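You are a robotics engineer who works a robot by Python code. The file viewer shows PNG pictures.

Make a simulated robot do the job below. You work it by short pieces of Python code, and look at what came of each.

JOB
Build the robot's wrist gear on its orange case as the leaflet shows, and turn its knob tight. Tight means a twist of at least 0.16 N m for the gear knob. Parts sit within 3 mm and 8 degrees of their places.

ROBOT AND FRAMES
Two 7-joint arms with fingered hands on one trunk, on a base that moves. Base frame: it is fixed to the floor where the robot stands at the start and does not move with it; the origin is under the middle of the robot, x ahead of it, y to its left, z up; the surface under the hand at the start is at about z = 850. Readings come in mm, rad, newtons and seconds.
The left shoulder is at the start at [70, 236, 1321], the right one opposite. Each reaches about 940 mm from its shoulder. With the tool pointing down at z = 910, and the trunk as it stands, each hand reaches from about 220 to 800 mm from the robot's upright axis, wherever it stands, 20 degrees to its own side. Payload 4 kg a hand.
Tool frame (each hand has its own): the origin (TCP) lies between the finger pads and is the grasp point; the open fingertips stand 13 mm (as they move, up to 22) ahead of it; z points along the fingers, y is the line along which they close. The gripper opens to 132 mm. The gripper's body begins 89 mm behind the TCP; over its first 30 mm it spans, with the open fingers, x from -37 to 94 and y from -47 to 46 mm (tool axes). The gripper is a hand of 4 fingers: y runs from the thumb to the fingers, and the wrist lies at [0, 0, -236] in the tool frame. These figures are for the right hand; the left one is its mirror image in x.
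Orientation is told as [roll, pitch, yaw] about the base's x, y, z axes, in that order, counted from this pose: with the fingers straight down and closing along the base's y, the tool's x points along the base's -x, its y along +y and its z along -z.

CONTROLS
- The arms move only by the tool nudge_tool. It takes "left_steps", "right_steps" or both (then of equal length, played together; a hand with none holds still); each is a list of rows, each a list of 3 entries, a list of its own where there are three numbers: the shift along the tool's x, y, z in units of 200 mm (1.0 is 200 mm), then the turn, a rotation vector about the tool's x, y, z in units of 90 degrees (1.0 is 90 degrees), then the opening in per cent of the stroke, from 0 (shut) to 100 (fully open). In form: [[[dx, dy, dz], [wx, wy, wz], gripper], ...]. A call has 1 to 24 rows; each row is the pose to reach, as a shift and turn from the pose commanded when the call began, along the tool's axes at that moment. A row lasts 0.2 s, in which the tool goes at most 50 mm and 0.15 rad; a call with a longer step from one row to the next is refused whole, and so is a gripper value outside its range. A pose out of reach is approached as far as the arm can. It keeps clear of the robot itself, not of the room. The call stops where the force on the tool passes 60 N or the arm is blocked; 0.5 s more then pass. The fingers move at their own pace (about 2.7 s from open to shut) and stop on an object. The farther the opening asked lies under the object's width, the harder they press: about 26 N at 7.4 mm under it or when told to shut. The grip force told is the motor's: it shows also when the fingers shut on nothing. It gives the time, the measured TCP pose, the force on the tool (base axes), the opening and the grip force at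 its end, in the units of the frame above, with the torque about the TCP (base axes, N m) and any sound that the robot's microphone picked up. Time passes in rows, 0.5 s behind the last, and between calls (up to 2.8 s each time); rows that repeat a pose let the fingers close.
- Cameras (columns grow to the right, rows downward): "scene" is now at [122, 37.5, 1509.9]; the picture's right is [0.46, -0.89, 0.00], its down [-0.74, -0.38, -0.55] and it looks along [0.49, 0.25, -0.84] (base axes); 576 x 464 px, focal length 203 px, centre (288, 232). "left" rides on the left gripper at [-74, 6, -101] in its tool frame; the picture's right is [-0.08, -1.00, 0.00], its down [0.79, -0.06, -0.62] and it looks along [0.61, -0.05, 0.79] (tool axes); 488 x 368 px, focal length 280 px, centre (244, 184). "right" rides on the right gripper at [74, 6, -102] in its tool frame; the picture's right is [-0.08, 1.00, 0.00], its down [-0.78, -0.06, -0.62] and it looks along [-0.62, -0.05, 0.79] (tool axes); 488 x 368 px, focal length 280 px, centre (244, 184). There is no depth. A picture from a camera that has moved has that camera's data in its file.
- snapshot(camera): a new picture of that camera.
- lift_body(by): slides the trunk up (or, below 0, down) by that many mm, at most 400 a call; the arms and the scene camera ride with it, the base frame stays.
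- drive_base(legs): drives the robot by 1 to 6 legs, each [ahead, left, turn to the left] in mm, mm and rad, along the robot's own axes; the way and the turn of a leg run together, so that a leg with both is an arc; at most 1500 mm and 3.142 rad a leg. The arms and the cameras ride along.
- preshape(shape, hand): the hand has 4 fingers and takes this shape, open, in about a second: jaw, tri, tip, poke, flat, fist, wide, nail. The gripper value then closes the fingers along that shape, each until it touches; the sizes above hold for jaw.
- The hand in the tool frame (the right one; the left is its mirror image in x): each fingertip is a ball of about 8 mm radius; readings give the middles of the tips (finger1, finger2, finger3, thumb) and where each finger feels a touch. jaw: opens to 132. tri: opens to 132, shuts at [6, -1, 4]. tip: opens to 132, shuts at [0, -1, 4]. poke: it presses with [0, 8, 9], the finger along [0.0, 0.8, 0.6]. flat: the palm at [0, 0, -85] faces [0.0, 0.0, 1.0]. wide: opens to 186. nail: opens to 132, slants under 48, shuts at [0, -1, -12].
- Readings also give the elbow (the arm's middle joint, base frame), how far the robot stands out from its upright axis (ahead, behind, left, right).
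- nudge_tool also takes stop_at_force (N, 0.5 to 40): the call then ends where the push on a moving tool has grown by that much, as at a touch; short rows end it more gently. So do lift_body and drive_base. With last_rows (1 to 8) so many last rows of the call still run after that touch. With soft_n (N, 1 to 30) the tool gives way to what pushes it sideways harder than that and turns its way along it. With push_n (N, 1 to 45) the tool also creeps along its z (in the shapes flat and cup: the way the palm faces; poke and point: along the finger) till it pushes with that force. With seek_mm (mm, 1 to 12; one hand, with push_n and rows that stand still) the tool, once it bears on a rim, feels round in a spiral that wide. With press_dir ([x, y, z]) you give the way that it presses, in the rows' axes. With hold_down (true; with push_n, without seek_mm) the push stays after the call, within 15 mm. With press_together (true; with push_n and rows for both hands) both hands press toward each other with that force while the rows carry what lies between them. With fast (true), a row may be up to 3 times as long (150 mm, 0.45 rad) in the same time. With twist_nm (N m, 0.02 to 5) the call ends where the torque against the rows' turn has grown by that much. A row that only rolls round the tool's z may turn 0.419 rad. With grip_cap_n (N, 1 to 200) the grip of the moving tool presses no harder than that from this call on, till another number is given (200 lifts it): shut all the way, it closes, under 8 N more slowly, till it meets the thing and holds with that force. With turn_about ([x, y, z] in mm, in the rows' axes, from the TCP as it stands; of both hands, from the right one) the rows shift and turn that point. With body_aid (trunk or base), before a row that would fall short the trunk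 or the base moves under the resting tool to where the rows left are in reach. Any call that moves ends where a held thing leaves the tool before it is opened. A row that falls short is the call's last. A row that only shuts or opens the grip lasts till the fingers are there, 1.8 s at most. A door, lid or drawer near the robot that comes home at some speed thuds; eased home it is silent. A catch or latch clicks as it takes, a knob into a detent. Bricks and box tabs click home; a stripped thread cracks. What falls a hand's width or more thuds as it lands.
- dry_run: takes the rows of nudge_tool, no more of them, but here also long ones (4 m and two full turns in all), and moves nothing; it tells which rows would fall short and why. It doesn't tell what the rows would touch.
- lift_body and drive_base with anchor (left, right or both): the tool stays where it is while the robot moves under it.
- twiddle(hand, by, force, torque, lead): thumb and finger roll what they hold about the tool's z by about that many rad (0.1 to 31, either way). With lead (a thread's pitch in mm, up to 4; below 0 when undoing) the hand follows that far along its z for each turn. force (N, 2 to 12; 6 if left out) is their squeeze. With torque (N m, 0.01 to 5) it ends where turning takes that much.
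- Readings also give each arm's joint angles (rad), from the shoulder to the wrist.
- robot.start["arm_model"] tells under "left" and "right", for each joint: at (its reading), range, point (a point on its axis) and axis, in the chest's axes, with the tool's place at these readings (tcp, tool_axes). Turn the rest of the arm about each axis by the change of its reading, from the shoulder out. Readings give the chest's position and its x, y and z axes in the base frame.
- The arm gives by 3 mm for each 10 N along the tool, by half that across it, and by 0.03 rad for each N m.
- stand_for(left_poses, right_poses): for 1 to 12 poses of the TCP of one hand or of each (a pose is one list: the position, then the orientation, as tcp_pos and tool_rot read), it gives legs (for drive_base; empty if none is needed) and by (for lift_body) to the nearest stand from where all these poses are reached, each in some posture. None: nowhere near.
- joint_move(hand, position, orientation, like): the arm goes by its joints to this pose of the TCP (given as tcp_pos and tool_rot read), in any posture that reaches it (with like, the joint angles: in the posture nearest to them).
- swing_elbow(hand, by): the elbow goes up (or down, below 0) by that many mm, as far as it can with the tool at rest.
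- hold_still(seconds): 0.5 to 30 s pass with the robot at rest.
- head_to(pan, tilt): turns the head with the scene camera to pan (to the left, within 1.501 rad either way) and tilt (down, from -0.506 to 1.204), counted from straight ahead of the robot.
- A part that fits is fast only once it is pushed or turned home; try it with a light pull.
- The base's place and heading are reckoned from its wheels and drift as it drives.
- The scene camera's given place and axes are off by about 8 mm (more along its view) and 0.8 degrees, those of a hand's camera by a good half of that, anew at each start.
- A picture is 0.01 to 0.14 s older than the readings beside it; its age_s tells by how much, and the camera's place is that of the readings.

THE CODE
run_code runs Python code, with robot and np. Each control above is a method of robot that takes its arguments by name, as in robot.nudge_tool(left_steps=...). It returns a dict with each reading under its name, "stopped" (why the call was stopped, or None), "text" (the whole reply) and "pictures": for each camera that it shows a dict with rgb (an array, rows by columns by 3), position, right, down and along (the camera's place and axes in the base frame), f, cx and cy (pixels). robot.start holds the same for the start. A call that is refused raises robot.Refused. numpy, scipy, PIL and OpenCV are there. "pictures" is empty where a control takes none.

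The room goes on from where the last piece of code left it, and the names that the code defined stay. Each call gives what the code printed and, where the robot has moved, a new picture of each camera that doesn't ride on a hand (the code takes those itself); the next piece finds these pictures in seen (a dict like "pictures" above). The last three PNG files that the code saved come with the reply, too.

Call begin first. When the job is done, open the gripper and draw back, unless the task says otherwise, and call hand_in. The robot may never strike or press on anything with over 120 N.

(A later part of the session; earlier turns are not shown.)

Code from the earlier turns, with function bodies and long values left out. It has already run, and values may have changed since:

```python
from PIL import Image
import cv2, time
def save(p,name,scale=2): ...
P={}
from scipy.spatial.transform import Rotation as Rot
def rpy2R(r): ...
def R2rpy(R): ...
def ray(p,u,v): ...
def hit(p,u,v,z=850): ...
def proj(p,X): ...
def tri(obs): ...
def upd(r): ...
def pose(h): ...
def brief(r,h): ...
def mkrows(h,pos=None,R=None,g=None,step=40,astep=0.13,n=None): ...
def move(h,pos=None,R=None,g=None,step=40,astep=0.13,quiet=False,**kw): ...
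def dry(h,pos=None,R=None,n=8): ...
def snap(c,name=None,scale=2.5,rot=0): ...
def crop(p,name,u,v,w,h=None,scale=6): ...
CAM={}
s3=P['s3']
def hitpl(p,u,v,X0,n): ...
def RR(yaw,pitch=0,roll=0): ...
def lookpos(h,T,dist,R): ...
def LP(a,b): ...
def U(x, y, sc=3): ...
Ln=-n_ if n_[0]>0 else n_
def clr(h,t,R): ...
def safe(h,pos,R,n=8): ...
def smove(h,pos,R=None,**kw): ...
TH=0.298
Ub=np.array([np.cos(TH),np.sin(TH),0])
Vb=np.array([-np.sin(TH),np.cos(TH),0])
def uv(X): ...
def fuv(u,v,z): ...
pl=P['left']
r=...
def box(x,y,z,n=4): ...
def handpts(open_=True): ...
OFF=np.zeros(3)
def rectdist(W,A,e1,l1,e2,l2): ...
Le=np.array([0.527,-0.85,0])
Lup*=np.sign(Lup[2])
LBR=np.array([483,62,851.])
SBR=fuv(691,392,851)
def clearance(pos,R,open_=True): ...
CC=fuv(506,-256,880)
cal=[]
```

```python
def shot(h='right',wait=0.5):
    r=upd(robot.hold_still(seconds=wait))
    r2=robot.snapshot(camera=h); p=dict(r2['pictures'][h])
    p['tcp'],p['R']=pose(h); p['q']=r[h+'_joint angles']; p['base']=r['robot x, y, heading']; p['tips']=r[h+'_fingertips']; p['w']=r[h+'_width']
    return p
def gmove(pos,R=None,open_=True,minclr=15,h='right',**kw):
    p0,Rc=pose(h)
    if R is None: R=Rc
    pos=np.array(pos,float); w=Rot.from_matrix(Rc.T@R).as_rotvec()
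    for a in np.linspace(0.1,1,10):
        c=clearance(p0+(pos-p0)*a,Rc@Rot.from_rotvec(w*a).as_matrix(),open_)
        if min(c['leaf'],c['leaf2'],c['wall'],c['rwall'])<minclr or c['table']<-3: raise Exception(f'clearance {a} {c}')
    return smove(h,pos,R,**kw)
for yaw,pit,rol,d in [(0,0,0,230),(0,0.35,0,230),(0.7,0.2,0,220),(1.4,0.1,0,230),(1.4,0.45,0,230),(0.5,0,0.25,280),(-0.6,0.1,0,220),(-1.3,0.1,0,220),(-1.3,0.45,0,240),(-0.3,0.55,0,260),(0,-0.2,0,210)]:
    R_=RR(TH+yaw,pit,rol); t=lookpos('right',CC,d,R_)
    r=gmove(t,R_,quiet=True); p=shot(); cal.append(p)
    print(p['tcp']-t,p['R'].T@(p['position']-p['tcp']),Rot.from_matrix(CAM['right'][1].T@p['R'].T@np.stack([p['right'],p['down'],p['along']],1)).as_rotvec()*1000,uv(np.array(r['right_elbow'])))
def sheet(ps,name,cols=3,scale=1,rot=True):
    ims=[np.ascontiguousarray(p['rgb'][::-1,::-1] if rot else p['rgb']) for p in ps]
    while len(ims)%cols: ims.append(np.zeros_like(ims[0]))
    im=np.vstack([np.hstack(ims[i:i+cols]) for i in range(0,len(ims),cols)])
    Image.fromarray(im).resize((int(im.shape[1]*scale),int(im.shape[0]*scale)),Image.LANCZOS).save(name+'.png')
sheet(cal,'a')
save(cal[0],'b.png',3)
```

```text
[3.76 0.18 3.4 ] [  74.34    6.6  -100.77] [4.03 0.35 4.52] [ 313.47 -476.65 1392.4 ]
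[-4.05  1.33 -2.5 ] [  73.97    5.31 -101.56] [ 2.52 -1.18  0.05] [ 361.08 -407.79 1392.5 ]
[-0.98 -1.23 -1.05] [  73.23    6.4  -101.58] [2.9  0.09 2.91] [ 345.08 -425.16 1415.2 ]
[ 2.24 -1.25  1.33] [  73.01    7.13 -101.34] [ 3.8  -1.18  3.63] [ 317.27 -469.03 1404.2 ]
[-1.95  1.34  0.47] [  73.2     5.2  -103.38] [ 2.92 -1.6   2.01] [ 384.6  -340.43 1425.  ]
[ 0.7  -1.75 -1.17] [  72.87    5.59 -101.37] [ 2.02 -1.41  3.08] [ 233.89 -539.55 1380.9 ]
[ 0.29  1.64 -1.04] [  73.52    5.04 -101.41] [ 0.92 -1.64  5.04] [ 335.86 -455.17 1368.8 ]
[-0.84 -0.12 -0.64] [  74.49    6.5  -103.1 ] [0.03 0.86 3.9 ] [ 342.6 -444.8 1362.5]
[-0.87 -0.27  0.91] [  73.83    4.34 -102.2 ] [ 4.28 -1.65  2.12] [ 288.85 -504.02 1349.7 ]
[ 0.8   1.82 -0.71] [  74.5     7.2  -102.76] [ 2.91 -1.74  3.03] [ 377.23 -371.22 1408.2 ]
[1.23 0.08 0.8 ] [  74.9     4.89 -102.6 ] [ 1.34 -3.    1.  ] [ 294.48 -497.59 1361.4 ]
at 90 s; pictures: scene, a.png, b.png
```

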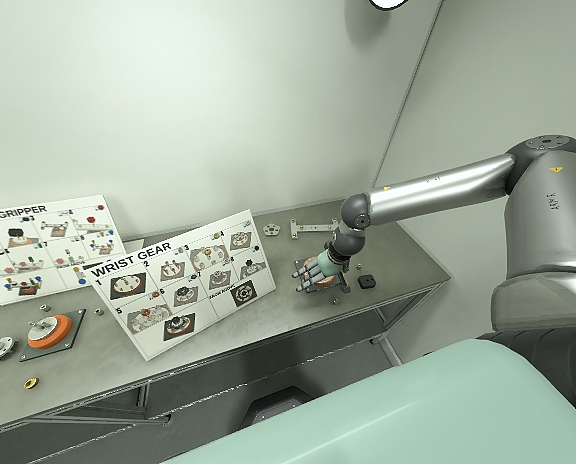

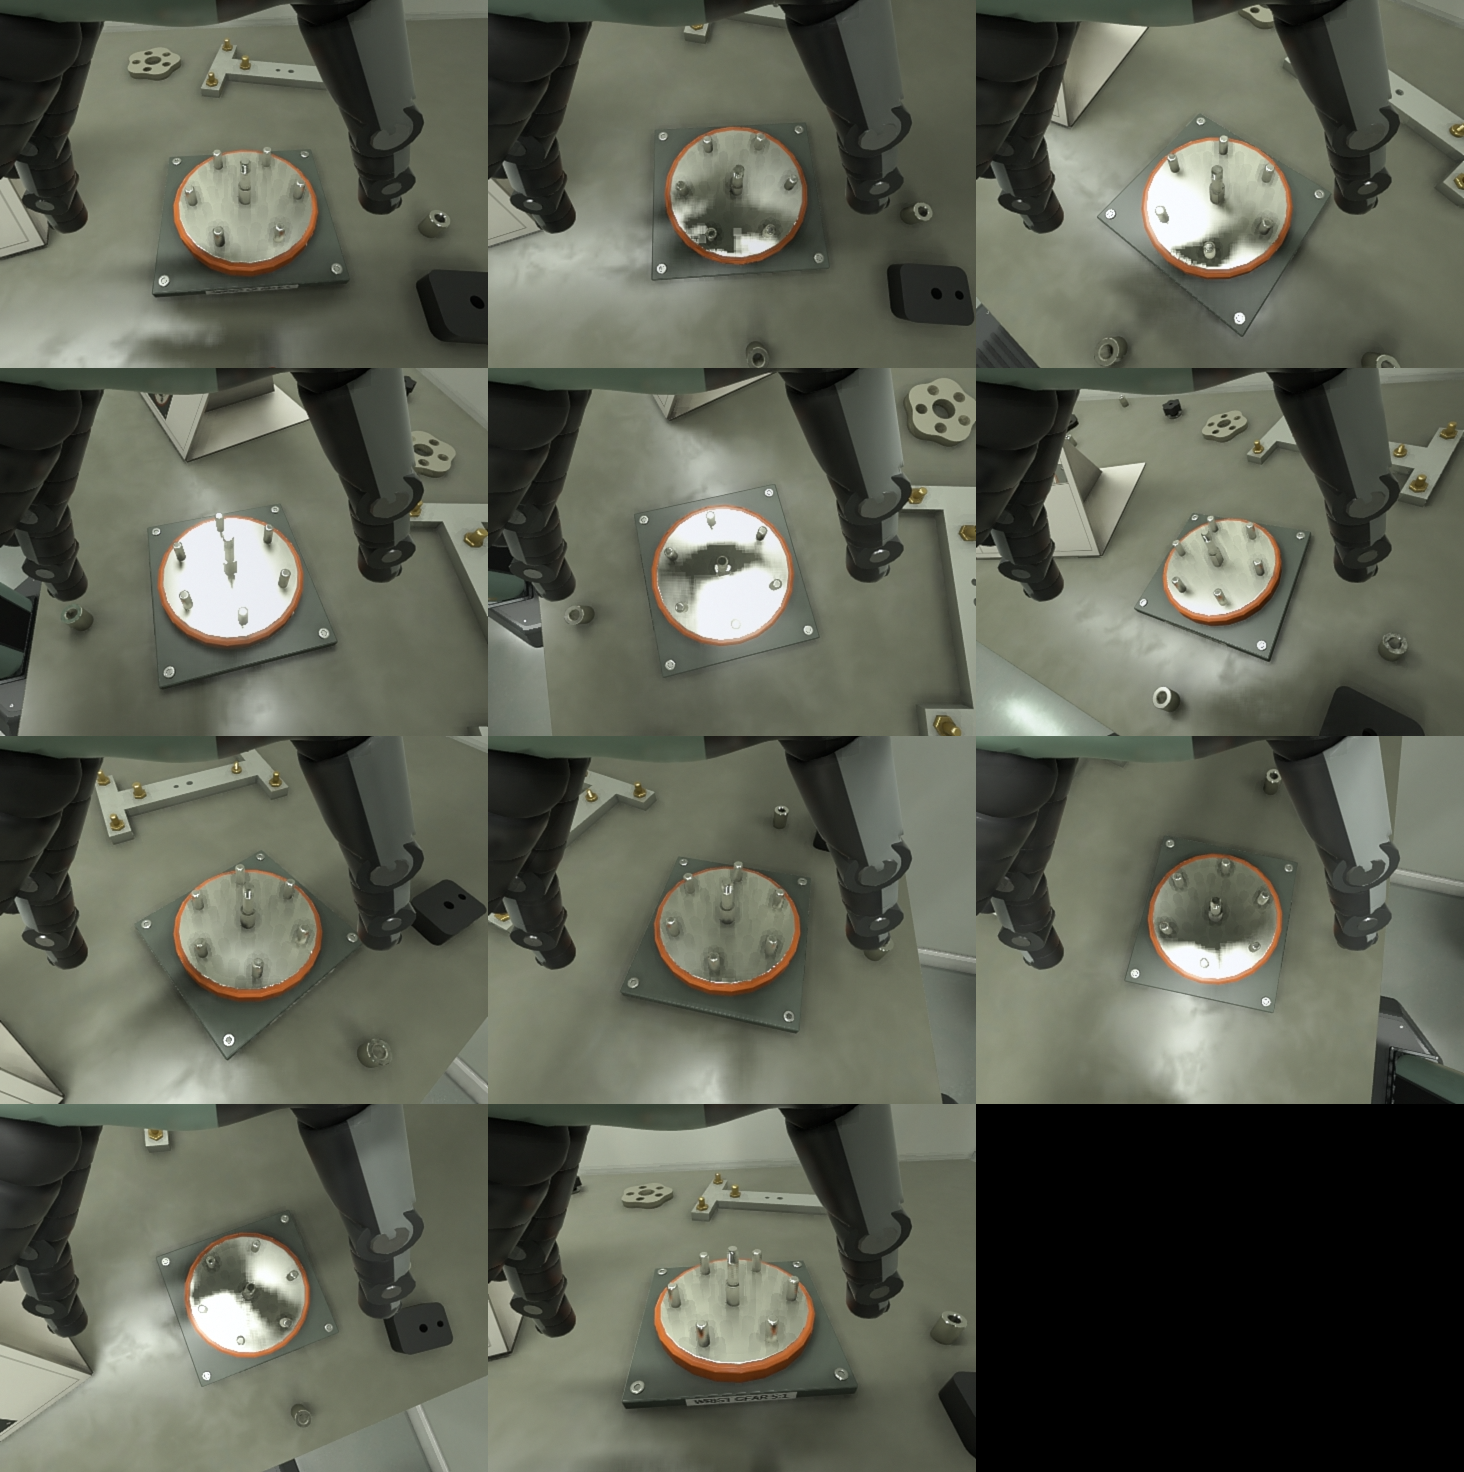

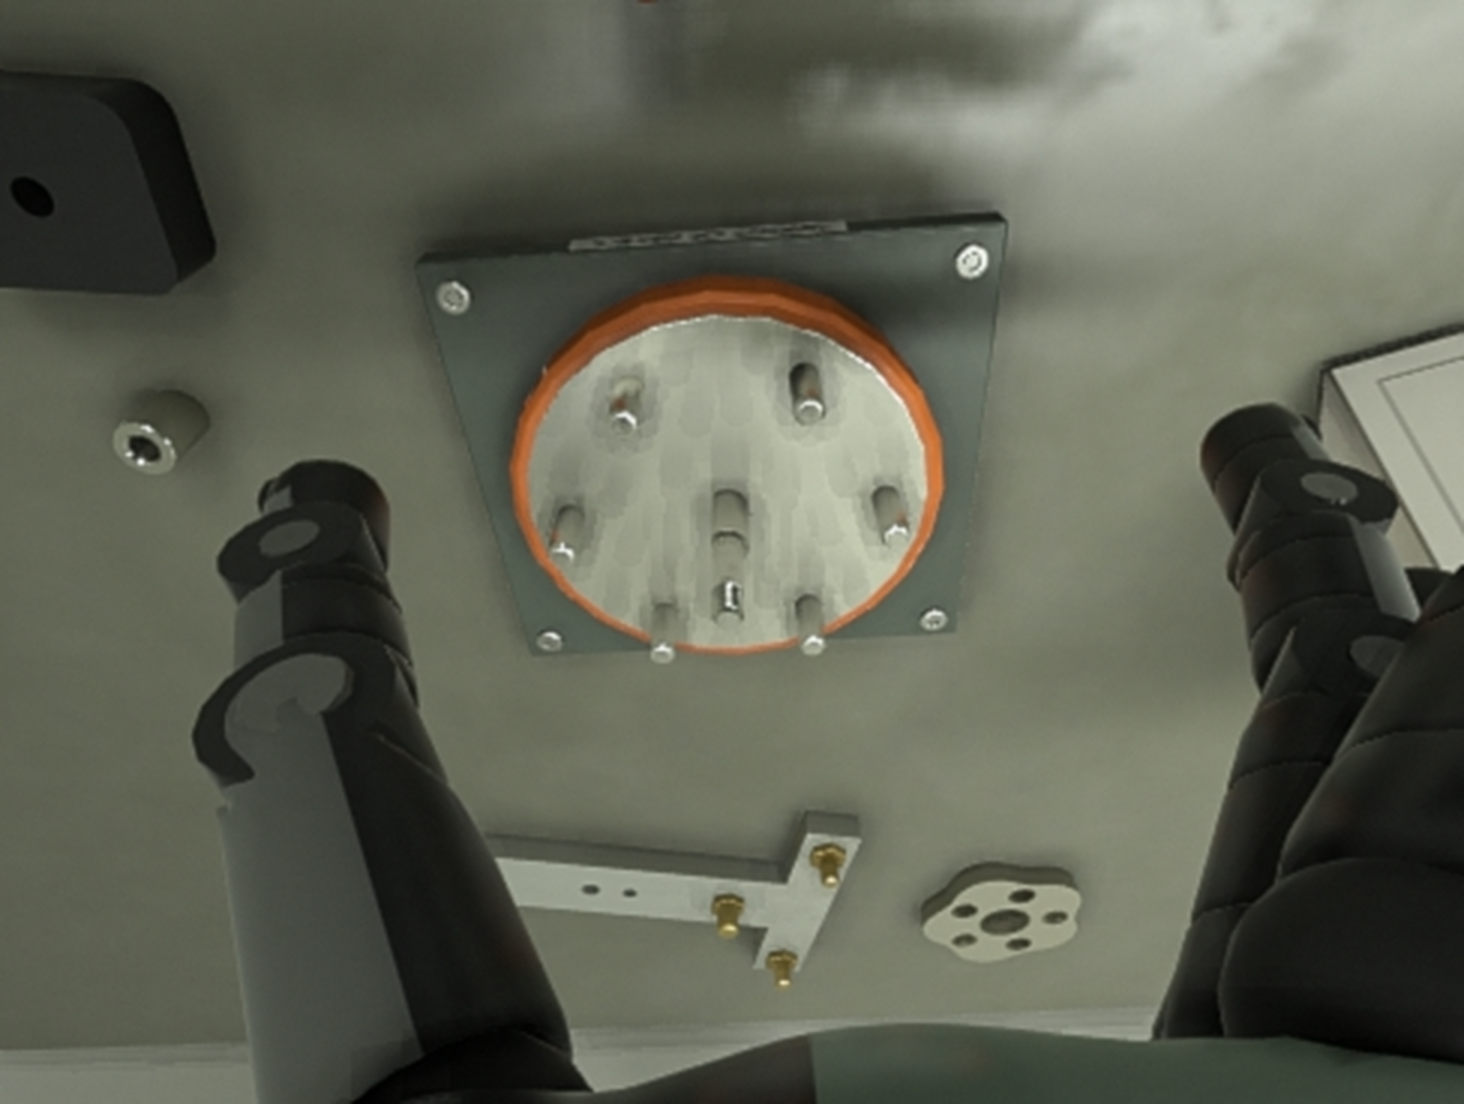

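```python
from scipy.optimize import least_squares
from scipy import ndimage as ndi
# rough screw pixel positions from the contact sheet (rotated pictures)
raw=[[(177,161),(305,154),(337,268),(163,281)],[(663,136),(798,130),(819,258),(661,268)],[(1201,121),(1319,194),(1239,318),(1110,214)],
[(275,509),(324,633),(169,672),(156,531)],[(769,492),(808,630),(670,664),(643,520)],[(1195,517),(1300,535),(1261,645),(1143,602)],
[(146,924),(261,856),(352,937),(228,1040)],[(633,983),(684,861),(803,882),(789,1016)],[(1135,973),(1170,844),(1289,868),(1266,1001)],
[(165,1262),(285,1219),(329,1328),(206,1376)],[(662,1271),(797,1264),(841,1374),(636,1387)]]
def blob(p,u,v,rad=8):
    g=p['rgb'].astype(float).mean(2)
    for it in range(3):
        x0,y0=int(round(u))-rad,int(round(v))-rad
        if x0<0 or y0<0 or x0+2*rad>=488 or y0+2*rad>=368: return None
        w=g[y0:y0+2*rad+1,x0:x0+2*rad+1]
        yy,xx=np.mgrid[0:2*rad+1,0:2*rad+1]; rr=np.hypot(xx+x0+.5-u,yy+y0+.5-v)
        W=cv2.resize(w,None,fx=6,fy=6,interpolation=cv2.INTER_CUBIC)
        bg=np.median(w[(rr>rad-2)&(rr<=rad)]); hi=np.percentile(w[rr<rad-2],92)
        m=W>bg+0.4*(hi-bg)
        m=ndi.binary_closing(np.pad(m,12),iterations=5)[12:-12,12:-12]; m=ndi.binary_fill_holes(m)
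        lab,n=ndi.label(m)
        if n==0: return None
        cs=ndi.center_of_mass(m,lab,range(1,n+1)); sz=ndi.sum(m,lab,range(1,n+1))
        k=np.argmin([np.hypot(c[1]/6+x0-u,c[0]/6+y0-v)+(100 if s_<200 else 0) for c,s_ in zip(cs,sz)])
        u,v=(cs[k][1]+.5)/6+x0,(cs[k][0]+.5)/6+y0
    return u,v
obs=[]
for i,L in enumerate(raw):
    for j,(x,y) in enumerate(L):
        u,v=488-(x-488*(i%3))-.5,368-(y-368*(i//3))-.5
        b=blob(cal[i],u,v); obs.append((i,j,*b))
        if np.hypot(b[0]-u,b[1]-v)>1.3: print('far',i,j,u,v,b)
SC=[]
for j in range(4):
    X,e_=tri([(cal[i],u,v) for i,jj,u,v in obs if jj==j]); SC.append(X); print(uv(X),np.array(e_).T)
def cammat(p): return np.stack([p['right'],p['down'],p['along']],1)
def orth(M):
    a,_,b=np.linalg.svd(M); return a@b
def corr(p,x):
    M=orth(cammat(p)); q=dict(p); q['position']=np.array(p['position'])+M@x[:3]; M2=M@Rot.from_rotvec(x[3:6]/1000).as_matrix()
    q['right'],q['down'],q['along']=M2.T; 
    if len(x)>6: q['f']=p['f']*(1+x[6]/1000)
    return q
def res(x,nf=6):
    cs=[corr(p,x[:nf]) for p in cal]; Xs=x[nf:].reshape(-1,3)
    return np.concatenate([proj(cs[i],Xs[j])-[u,v] for i,j,u,v in obs])
for nf in [6,7]:
    sol=least_squares(res,np.r_[np.zeros(nf),np.ravel(SC)],args=(nf,)); print(sol.x[:nf],np.sqrt(np.mean(sol.fun**2)))
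    Xs=sol.x[nf:].reshape(-1,3); print(np.array([uv(X) for X in Xs]),[np.linalg.norm(Xs[i]-Xs[i-1]) for i in range(4)])
print(sol.fun.reshape(11,8))
```

```text
far 7 2 172.5 221.5 (np.float64(173.5244252873563), np.float64(222.37616738505747))
far 10 2 134.5 97.5 (np.float64(137.26373422420193), np.float64(95.46102449888642))
[ 561.68 -195.26  858.97] [[ -2.2  -1.4  -3.2  -5.1  -4.9  -1.7  -2.4 -10.3  -6.9  -3.5  -1.1]
 [  0.3   1.7   3.7   5.5   6.2   0.5  -3.6  -6.   -3.7   0.1  -1.2]]
[ 562.   -325.58  857.07] [[-3.  -1.3 -3.7 -7.5 -5.7 -2.1 -2.9 -7.  -5.6 -2.6 -1.6]
 [-0.1  1.4  4.1  8.1  8.1  0.5 -3.2 -4.3 -3.1  0.2 -1.7]]
[ 440.96 -324.74  857.59] [[-5.  -1.8 -5.  -9.6 -6.9 -3.4 -5.  -8.7 -6.1 -3.  -6. ]
 [-0.5  1.7  5.6  8.9  8.3  2.  -4.3 -4.6 -3.2  0.8  0. ]]
[ 441.95 -194.8   858.36] [[ -4.2  -2.1  -4.5  -6.8  -6.2  -3.5  -5.3 -12.7  -7.2  -3.9  -2.6]
 [ -0.6   1.8   4.4   5.7   6.6   1.2  -6.3  -6.1  -3.3   0.8  -2.1]]
[-10.71   4.34 -11.25   4.66  10.46  -6.79] 0.7276999149717001
[[ 564.3  -198.45  861.55]
 [ 564.36 -332.98  861.59]
 [ 439.87 -333.18  860.99]
 [ 439.92 -198.79  861.57]] [np.float64(124.37639400348495), np.float64(134.53334417892984), np.float64(124.48281513663142), np.float64(134.38844508426521)]
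[-10.72   4.36 -11.27   4.72  10.47  -6.88  -0.84] 0.7276848175133563
[[ 564.34 -198.39  861.55]
 [ 564.41 -333.05  861.59]
 [ 439.83 -333.25  861.  ]
 [ 439.86 -198.75  861.57]] [np.float64(124.48561834339412), np.float64(134.6585216167733), np.float64(124.58995050269442), np.float64(134.49446123610358)]
[[-0.39  0.67 -0.88  0.65 -1.06 -0.06 -0.98  0.34]
 [ 0.68  0.74  0.51  0.6   1.07  0.38  0.69  0.76]
 [-0.58  0.01 -0.61 -0.26 -0.1  -0.57 -0.54 -0.37]
 [-0.47  0.62 -0.37  0.72 -0.42  0.49 -0.26  0.61]
 [ 0.39 -0.9   0.94 -0.68  0.52 -0.63  0.37 -0.91]
 [ 0.37  0.02  0.25 -0.2   0.43 -0.84  0.36 -0.23]
 [ 1.05 -0.7   0.49 -0.74  0.79 -1.44  0.94 -1.43]
 [-1.79 -0.13 -1.1  -0.44 -0.68 -0.99 -1.13  0.31]
 [ 0.85  0.26  0.69  0.37  0.58  0.33  0.78  0.38]
 [-0.91  0.6  -0.89  0.61 -1.08  0.65 -1.26  0.78]
 [ 0.64 -0.64  1.18 -0.47 -0.02  1.53  0.87  0.19]]
at 90 s; pictures: none, as the robot has not moved
```

```python
obs=[o for o in obs if (o[0],o[1]) not in [(10,2),(7,2)]]
CN=np.mean([p['R'].T@(p['position']-p['tcp']) for p in cal],0); MN=orth(np.mean([p['R'].T@cammat(p) for p in cal],0)); print(CN,MN)
def fromtcp(p,tcp,R):
    q=dict(p); q['position']=tcp+R@CN; q['right'],q['down'],q['along']=(R@MN).T; return q
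def blend(p,a):
    q=fromtcp(p,p['tcp'],p['R']); o=dict(p); o['position']=p['position']*(1-a)+q['position']*a
    o['right'],o['down'],o['along']=orth(cammat(p)*(1-a)+cammat(q)*a).T; return o
for a in [0,0.5,1]:
    cb=[blend(p,a) for p in cal]
    def res(x,nf=6):
        cs=[corr(p,x[:nf]) for p in cb]; Xs=x[nf:].reshape(-1,3)
        return np.concatenate([proj(cs[i],Xs[j])-[u,v] for i,j,u,v in obs])
    sol=least_squares(res,np.r_[np.zeros(6),np.ravel(SC)]); print(a,sol.x[:6],np.sqrt(np.mean(sol.fun**2)))
    if a==0.5: XC=sol.x[:6].copy(); print(np.sqrt(np.diag(np.linalg.inv(sol.jac.T@sol.jac)))[:6]*1.2)
def toolcam(p,x): return corr(fromtcp(p,np.zeros(3),np.eye(3)),x)
def drawballs(p,tips,name):
    im=cv2.resize(p['rgb'],None,fx=3,fy=3,interpolation=cv2.INTER_CUBIC); im=np.clip((im/255.)**0.6*255,0,255).astype(np.uint8)
    for x,col in [(np.zeros(6),(255,0,0)),(XC,(0,255,0))]:
        q=toolcam(p,x)
        for t in tips:
            t=np.array(t,float); d=t-q['position']; d/=np.linalg.norm(d); a=np.cross(d,[0,0,1]);a/=np.linalg.norm(a); b=np.cross(d,a)
            c=np.array([t+8*(a*np.cos(k)+b*np.sin(k)) for k in np.linspace(0,2*np.pi,40)])
            cv2.polylines(im,[(proj(q,c)*3).astype(np.int32)],True,col,1)
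    Image.fromarray(im[::-1,::-1]).save(name+'.png')
drawballs(P['b'],[[23,20.8,5],[0,20.8,5],[0,-22.2,3.7]],'a')
drawballs(P['right'],[[23,74,5],[0,74,5],[-23,74,5],[0,-76,4]],'b')
print(toolcam(P['b'],XC)['position'])
```

```text
[  73.8     5.84 -102.01] [[-0.08 -0.78 -0.61]
 [ 1.   -0.06 -0.05]
 [ 0.   -0.62  0.79]]
0 [-10.39   3.65 -13.59   1.78   8.96  -5.95] 0.7024806084007585
0.5 [-10.25   3.57 -12.18   0.62   8.32  -3.1 ] 0.3547800448508013
[ 1.82  2.07  6.74  6.89  6.75 13.82]
1 [-10.44   3.82 -15.38   0.37   8.21  -1.39] 0.44299527658313737
[  79.28   -4.01 -113.8 ]
at 90 s; pictures: a.png, b.png
```

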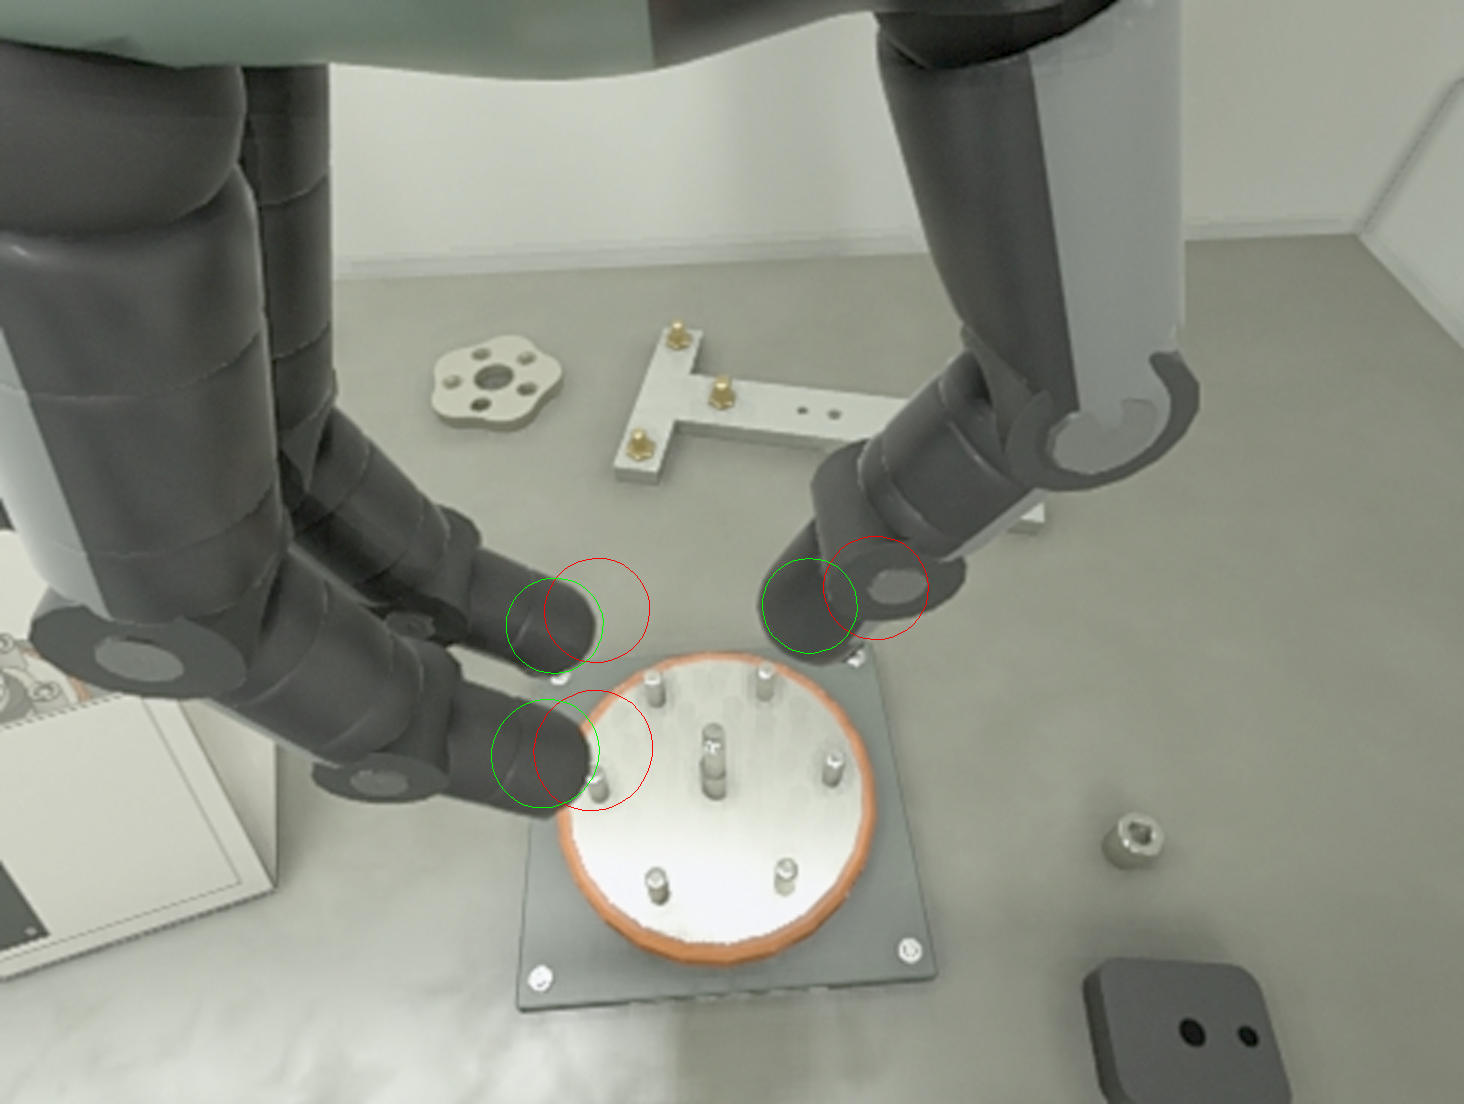

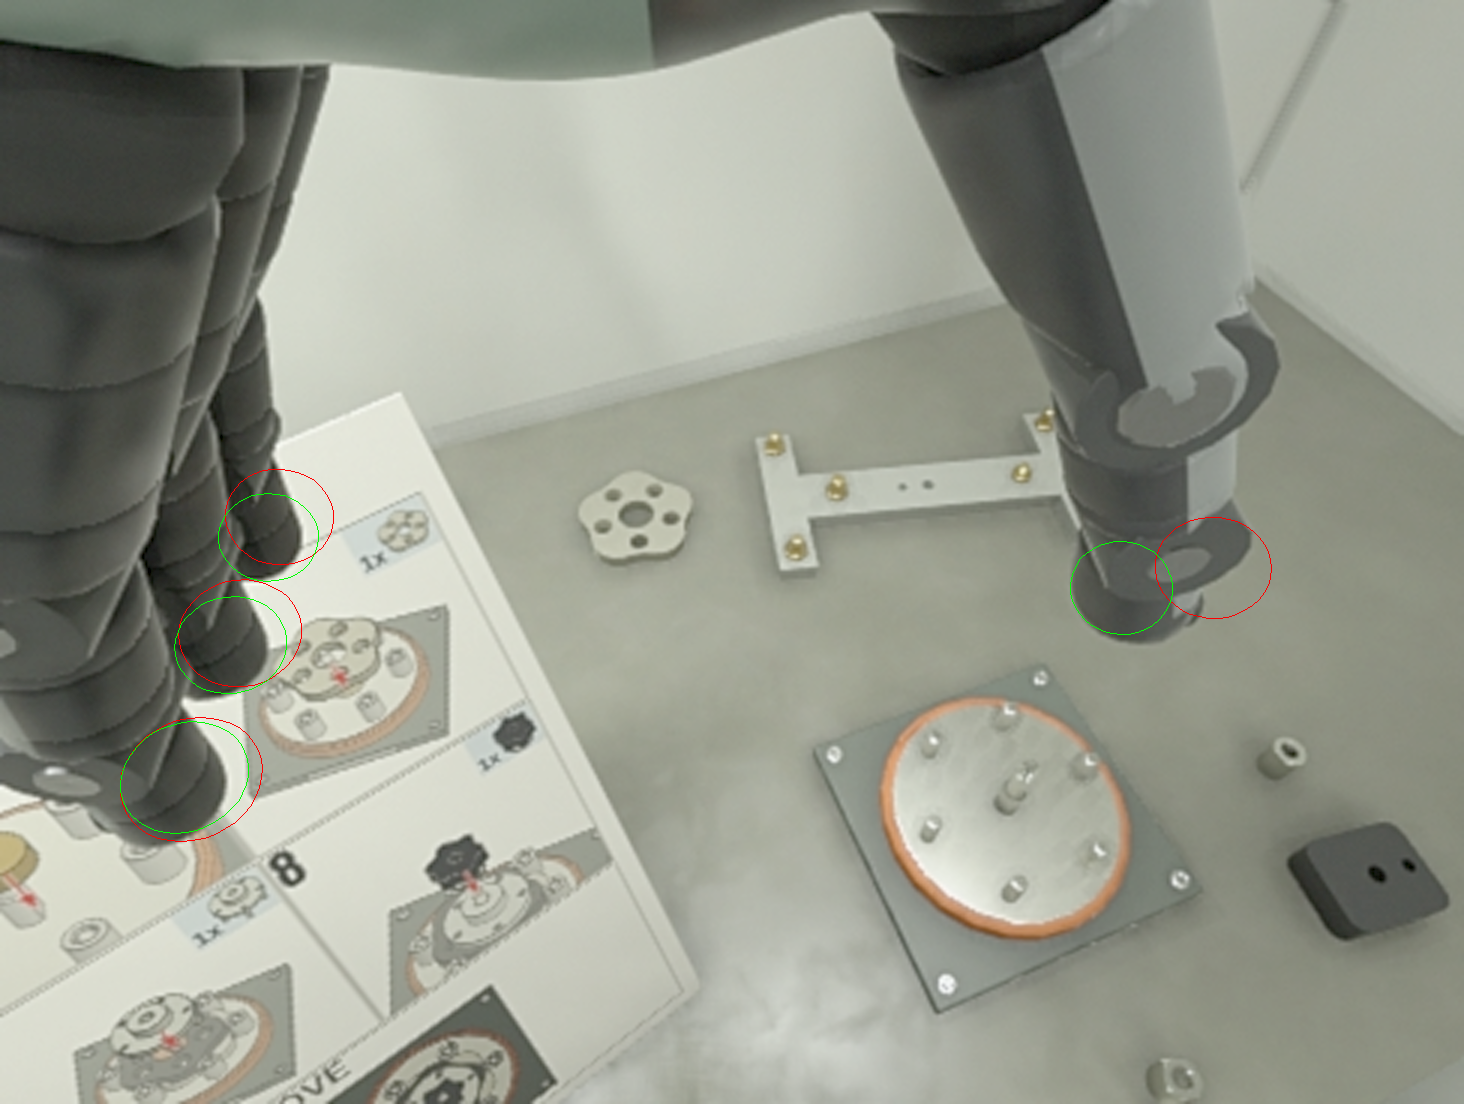

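```python
CC=fuv(502,-266,870)
for yaw,pit,rol,d,du,dv in [(0,0.1,0,185,-25,0),(0,0.1,0,360,0,0),(0,0.1,0,360,110,0),(0,0.1,0,330,-70,-90),(1.5,-0.25,0,230,0,0),(0.8,0.6,0,230,0,0),(0.0,0.1,-0.35,260,0,0),(-1.5,-0.1,0,215,0,-20),(-0.8,0.5,0.3,260,0,0)]:
    R_=RR(TH+yaw,pit,rol); t=lookpos('right',CC+fuv(du,dv,0),d,R_)
    try:
        r=gmove(t,R_,quiet=True,minclr=35); p=shot(); cal.append(p); print(p['tcp']-t,uv(np.array(r['right_elbow'])))
    except Exception as ex: print(yaw,pit,ex)
sheet(cal[11:],'a')
```

```text
[-0.95 -0.94 -0.72] [ 321.82 -471.26 1355.9 ]
[-1.37 -1.63 -0.7 ] [ 260.12 -499.8  1441.5 ]
[2.08 3.97 0.3 ] [ 311.87 -451.88 1445.2 ]
[-1.35  0.29 -1.5 ] [ 167.13 -562.77 1392.3 ]
[-0.96 -2.37  0.25] [ 241.63 -538.89 1346.1 ]
[2.1  2.1  0.58] [ 407.34 -273.55 1396.6 ]
[ 0.88 -0.86  2.12] [ 382.02 -343.71 1429.  ]
[-2.3  -2.17 -0.54] [ 369.99 -406.03 1374.4 ]
[ 1.1   0.71 -0.75] [ 240.9  -537.84 1357.4 ]
at 113 s; pictures: scene, a.png
```

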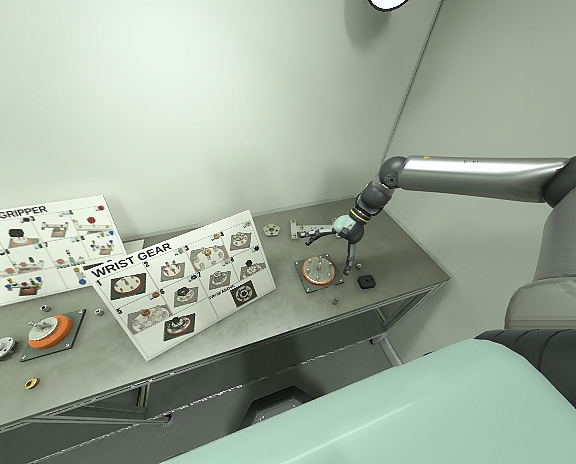

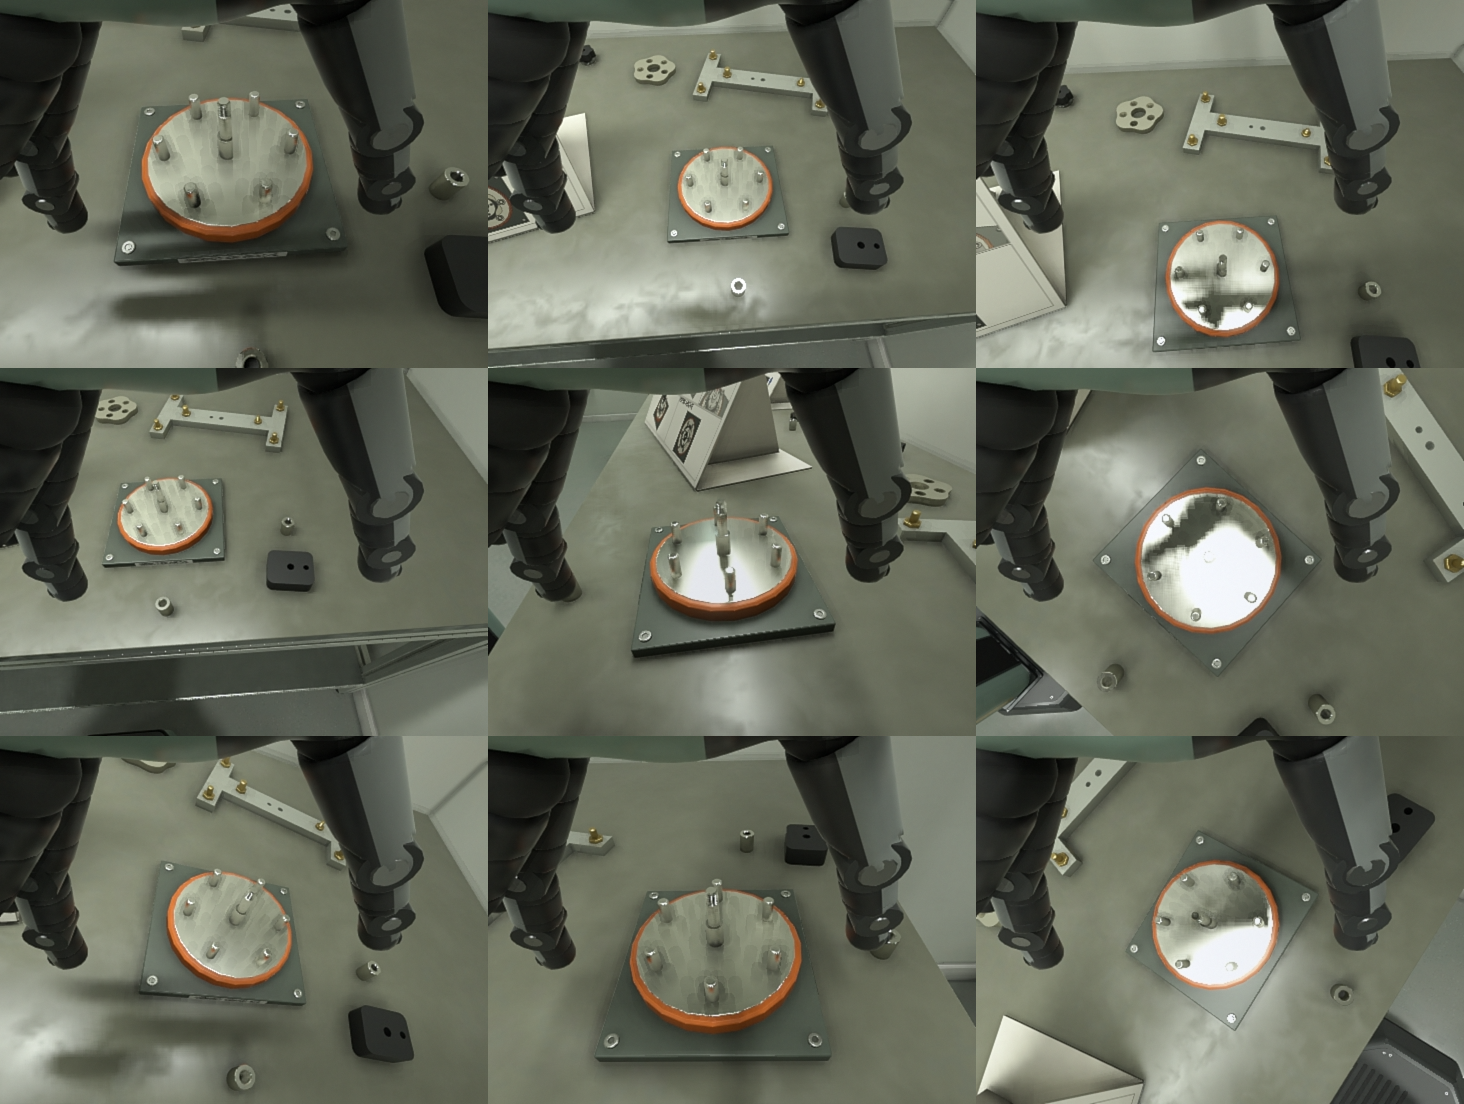

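```python
def cc(p,x=None): return corr(blend(p,0.6),XC if x is None else x)
def dblob(p,u,v,rad=6):
    q=dict(p); q['rgb']=255-p['rgb']; return blob(q,u,v,rad)
def sh(i,x,y): return 488-(x%488)-.5,368-(y%368)-.5
# initial points for the holes
ini={'H1':[(0,(277,71)),(16,(1418,429)),(13,(1249,127))],'H2':[(0,(291,71)),(16,(1429,445)),(13,(1261,128))],
'B1':[(1,(936,293)),(9,(423,1328)),(12,(860,245))],'B2':[(1,(959,295)),(9,(440,1324)),(12,(876,246))],'D0':[(0,(153,61)),(13,(1137,113)),(4,(943,409))]}
pts3=[np.array(X) for X in sol.x[6:].reshape(-1,3)]
for k,L in ini.items():
    X,e_=tri([(cc(cal[i]),*sh(i,*xy)) for i,xy in L]); print(k,uv(X),e_); pts3.append(X)
fm=np.median([p['rgb'].mean(2) for p in cal],0); sd=np.std([p['rgb'].astype(float).mean(2) for p in cal],0)
mask=np.zeros((368,488),np.uint8)
for poly in ([(0,0),(488,0),(488,5),(380,10),(420,130),(412,200),(385,220),(355,205),(345,150),(295,35),(105,35),(80,150),(92,225),(65,240),(0,185)],):
    pass
cv2.fillPoly(mask,[np.array([(0,0),(420,0),(428,130),(418,200),(385,220),(353,205),(343,150),(293,35),(108,35),(84,150),(92,225),(65,240),(0,190)])],1)
mask=mask[::-1,::-1].copy(); FM=cv2.dilate(mask,np.ones((9,9),np.uint8))
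obs=[]
for i,p in enumerate(cal):
    q=cc(p)
    for j,X in enumerate(pts3):
        u,v=proj(q,X); dist=(X-q['position'])@q['along']
        if dist<50 or not(10<u<478 and 10<v<358) or FM[int(v),int(u)]: continue
        rad=int(np.ceil([4.2,4.2,4.2,4.2,3.5,4.5,5,4,12][j]*280/dist))+3
        b=(blob if j<4 else dblob)(p,u,v,rad)
        if b and np.hypot(b[0]-u,b[1]-v)<3.5 and j<8: obs.append((i,j,*b))
print(len(obs),np.bincount([o[1] for o in obs]))
tipobs=[((0,20.8,5),8,(596,625)),((23,20.8,5),8,(590,760)),((0,-22.2,3.7),9,(758,603)),((-23,74,5),8,(301,535)),((0,74,5),8,(267,650)),((23,74,5),8,(225,785)),((0,-76,4),9,(1073,588))]
cb=[blend(p,0.6) for p in cal]; N=len(cal)
def resBA(x,wt=1):
    xc=x[:6]; Xs=x[6:30].reshape(-1,3); d=x[30:].reshape(N,6)
    cs=[corr(corr(p,d[i]),xc) for i,p in enumerate(cb)]
    r1=np.concatenate([proj(cs[i],Xs[j])-[u,v] for i,j,u,v in obs])/0.25
    r2=(d/np.array([.4,.4,.4,1.1,1.1,1.1])).ravel()
    q=toolcam(cal[0],xc); r3=[]
    for c_,rad,xy in tipobs:
        o,dd=ray(q,*U(*xy)); r3.append((np.linalg.norm(np.cross(np.array(c_)-o,dd))-rad)/0.6*wt)
    return np.r_[r1,r2,r3]
for wt in [0,1]:
    so=least_squares(resBA,np.r_[XC,np.ravel(pts3[:8]),np.zeros(N*6)],args=(wt,),loss='soft_l1',f_scale=1.5)
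    n1=len(obs)*2
    print(so.x[:6],'px',np.sqrt(np.mean(so.fun[:n1]**2))*.25,'pose',so.x[30:].reshape(N,6).std(0),'tips',resBA(so.x,1)[-7:]*.6)
    print('sd',np.sqrt(np.diag(np.linalg.inv(so.jac.T@so.jac)))[:6])
    Xs=so.x[6:30].reshape(-1,3); print(np.array([uv(X) for X in Xs]),[np.linalg.norm(Xs[i]-Xs[(i+1)%4]) for i in range(4)])
```

```text
H1 [ 726.79 -327.03  862.99] [array([ 0.8, -0. ]), array([ 2.1, -0.8]), array([-1.1,  1. ])]
H2 [ 719.82 -344.66  866.16] [array([ 1.2, -0. ]), array([ 1.2, -0.9]), array([-1.1,  0.7])]
B1 [ 406.05 -417.43  875.28] [array([0.9, 0.5]), array([-0.1, -0.4]), array([-0.5,  0.2])]
B2 [ 403.43 -435.22  875.62] [array([0.9, 0.6]), array([-0.1, -0.5]), array([-0.5,  0.1])]
D0 [ 772.84 -147.29  860.67] [array([ 0.7, -0.3]), array([-0.9,  1.2]), array([ 1.8, -0.4])]
110 [20 20 19 20  9  8  7  7]
[-10.21   3.74  -5.45   2.85   8.31  -1.78] px 0.09896722720387584 pose [0.18 0.3  0.28 0.51 0.38 0.47] tips [-0.13 -0.35 -0.06  0.17  0.26  0.31  1.06]
sd [0.3  0.38 0.72 1.06 1.07 1.93]
[[ 563.41 -200.27  861.7 ]
 [ 562.97 -331.73  861.54]
 [ 441.45 -331.31  861.69]
 [ 442.   -199.86  861.63]
 [ 723.34 -327.66  862.32]
 [ 718.74 -344.99  862.45]
 [ 408.06 -416.92  870.56]
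 [ 405.74 -434.72  870.59]] [np.float64(131.46094191824076), np.float64(121.52332186271956), np.float64(131.4516043262834), np.float64(121.41664877793593)]
[-10.32   3.82  -5.89   2.9    8.54  -1.97] px 0.09982281620302258 pose [0.19 0.29 0.28 0.5  0.38 0.46] tips [-0.12 -0.34 -0.14  0.03  0.1   0.14  0.82]
sd [0.27 0.37 0.52 1.06 1.02 1.89]
[[ 563.48 -200.2   861.81]
 [ 563.06 -331.83  861.66]
 [ 441.38 -331.43  861.81]
 [ 441.89 -199.81  861.75]
 [ 723.6  -327.69  862.44]
 [ 718.99 -345.04  862.57]
 [ 407.97 -417.11  870.74]
 [ 405.66 -434.92  870.77]] [np.float64(131.6331376845697), np.float64(121.68063225124058), np.float64(131.62293159919352), np.float64(121.5814382299045)]
at 113 s; pictures: none, as the robot has not moved
```

```python
XC=so.x[:6].copy(); dpose=so.x[30:].reshape(N,6); Xs=so.x[6:30].reshape(-1,3)
CQ=[corr(corr(cb[i],dpose[i]),XC) for i in range(N)]
SCW=Xs[:4].copy(); C0=SCW.mean(0); ex=((SCW[1]-SCW[0])+(SCW[2]-SCW[3])); ex[2]=0; ex/=np.linalg.norm(ex); ey=np.cross([0,0,1],ex)
print(C0,ex,np.arctan2(ex[1],ex[0]))
# case frame: x to the right, y away, origin on the axis at z=0
CF={'o':np.array([C0[0],C0[1],0]),'a':np.arctan2(ex[1],ex[0])}
def cw(P_,F=None):
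    F=F or CF; return np.array(P_,float)@Rot.from_euler('z',F['a']).as_matrix().T+F['o']
def wc(X,F=None):
    F=F or CF; return (np.array(X,float)-F['o'])@Rot.from_euler('z',F['a']).as_matrix()
SCM=wc(SCW); print(SCM)
def circ(c,r,n=48):
    a=np.linspace(0,2*np.pi,n+1); return np.array(c,float)+np.stack([r*np.cos(a),r*np.sin(a),0*a],1)
def zoom(q,X,w,h=None,scale=8,curves=(),gam=1.0,grid=False):
    # upright (turned by 180) zoom round the 3D point or pixel X; returns image and mapping
    h=h or w
    u,v=proj(q,X) if len(X)==3 else X
    u0,v0=int(round(u+w/2)),int(round(v+h/2))
    M=np.array([[-1/scale,0,u0-.5-.5/scale],[0,-1/scale,v0-.5-.5/scale]])
    im=cv2.warpAffine(q['rgb'],M,(int(w*scale),int(h*scale)),flags=cv2.INTER_CUBIC|cv2.WARP_INVERSE_MAP)
    if gam!=1: im=np.clip((im/255.)**gam*255,0,255).astype(np.uint8)
    cols=[(255,0,0),(0,255,0),(0,200,255),(255,0,255),(255,255,0)]
    for k,c in enumerate(curves):
        col=cols[0]
        if isinstance(c,tuple): c,col=c[0],cols[c[1]]
        pp=(np.array([u0,v0])-proj(q,c))*scale-.5
        cv2.polylines(im,[(pp*16).astype(np.int32)],False,col,1,cv2.LINE_AA,4)
    return im,(lambda x,y:(u0-x/scale,v0-y/scale))
def tile(ims,name,cols=2):
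    ims=list(ims)
    while len(ims)%cols: ims.append(np.zeros_like(ims[0]))
    Image.fromarray(np.vstack([np.hstack(ims[i:i+cols]) for i in range(0,len(ims),cols)])).save(name+'.png')
Z={}
for nm,i in [('a',11),('b',18),('c',15)]:
    im,Z[i]=zoom(CQ[i],cw([0,0,885]),180,160,8); tile([im],nm,1)
```

```text
[ 558.35 -106.58  861.76] [ 0.29 -0.96  0.  ] -1.2763044593541335
[[-65.83  60.79 861.81]
 [ 65.8   60.84 861.66]
 [ 65.83 -60.84 861.81]
 [-65.79 -60.79 861.75]]
at 113 s; pictures: a.png, b.png, c.png
```

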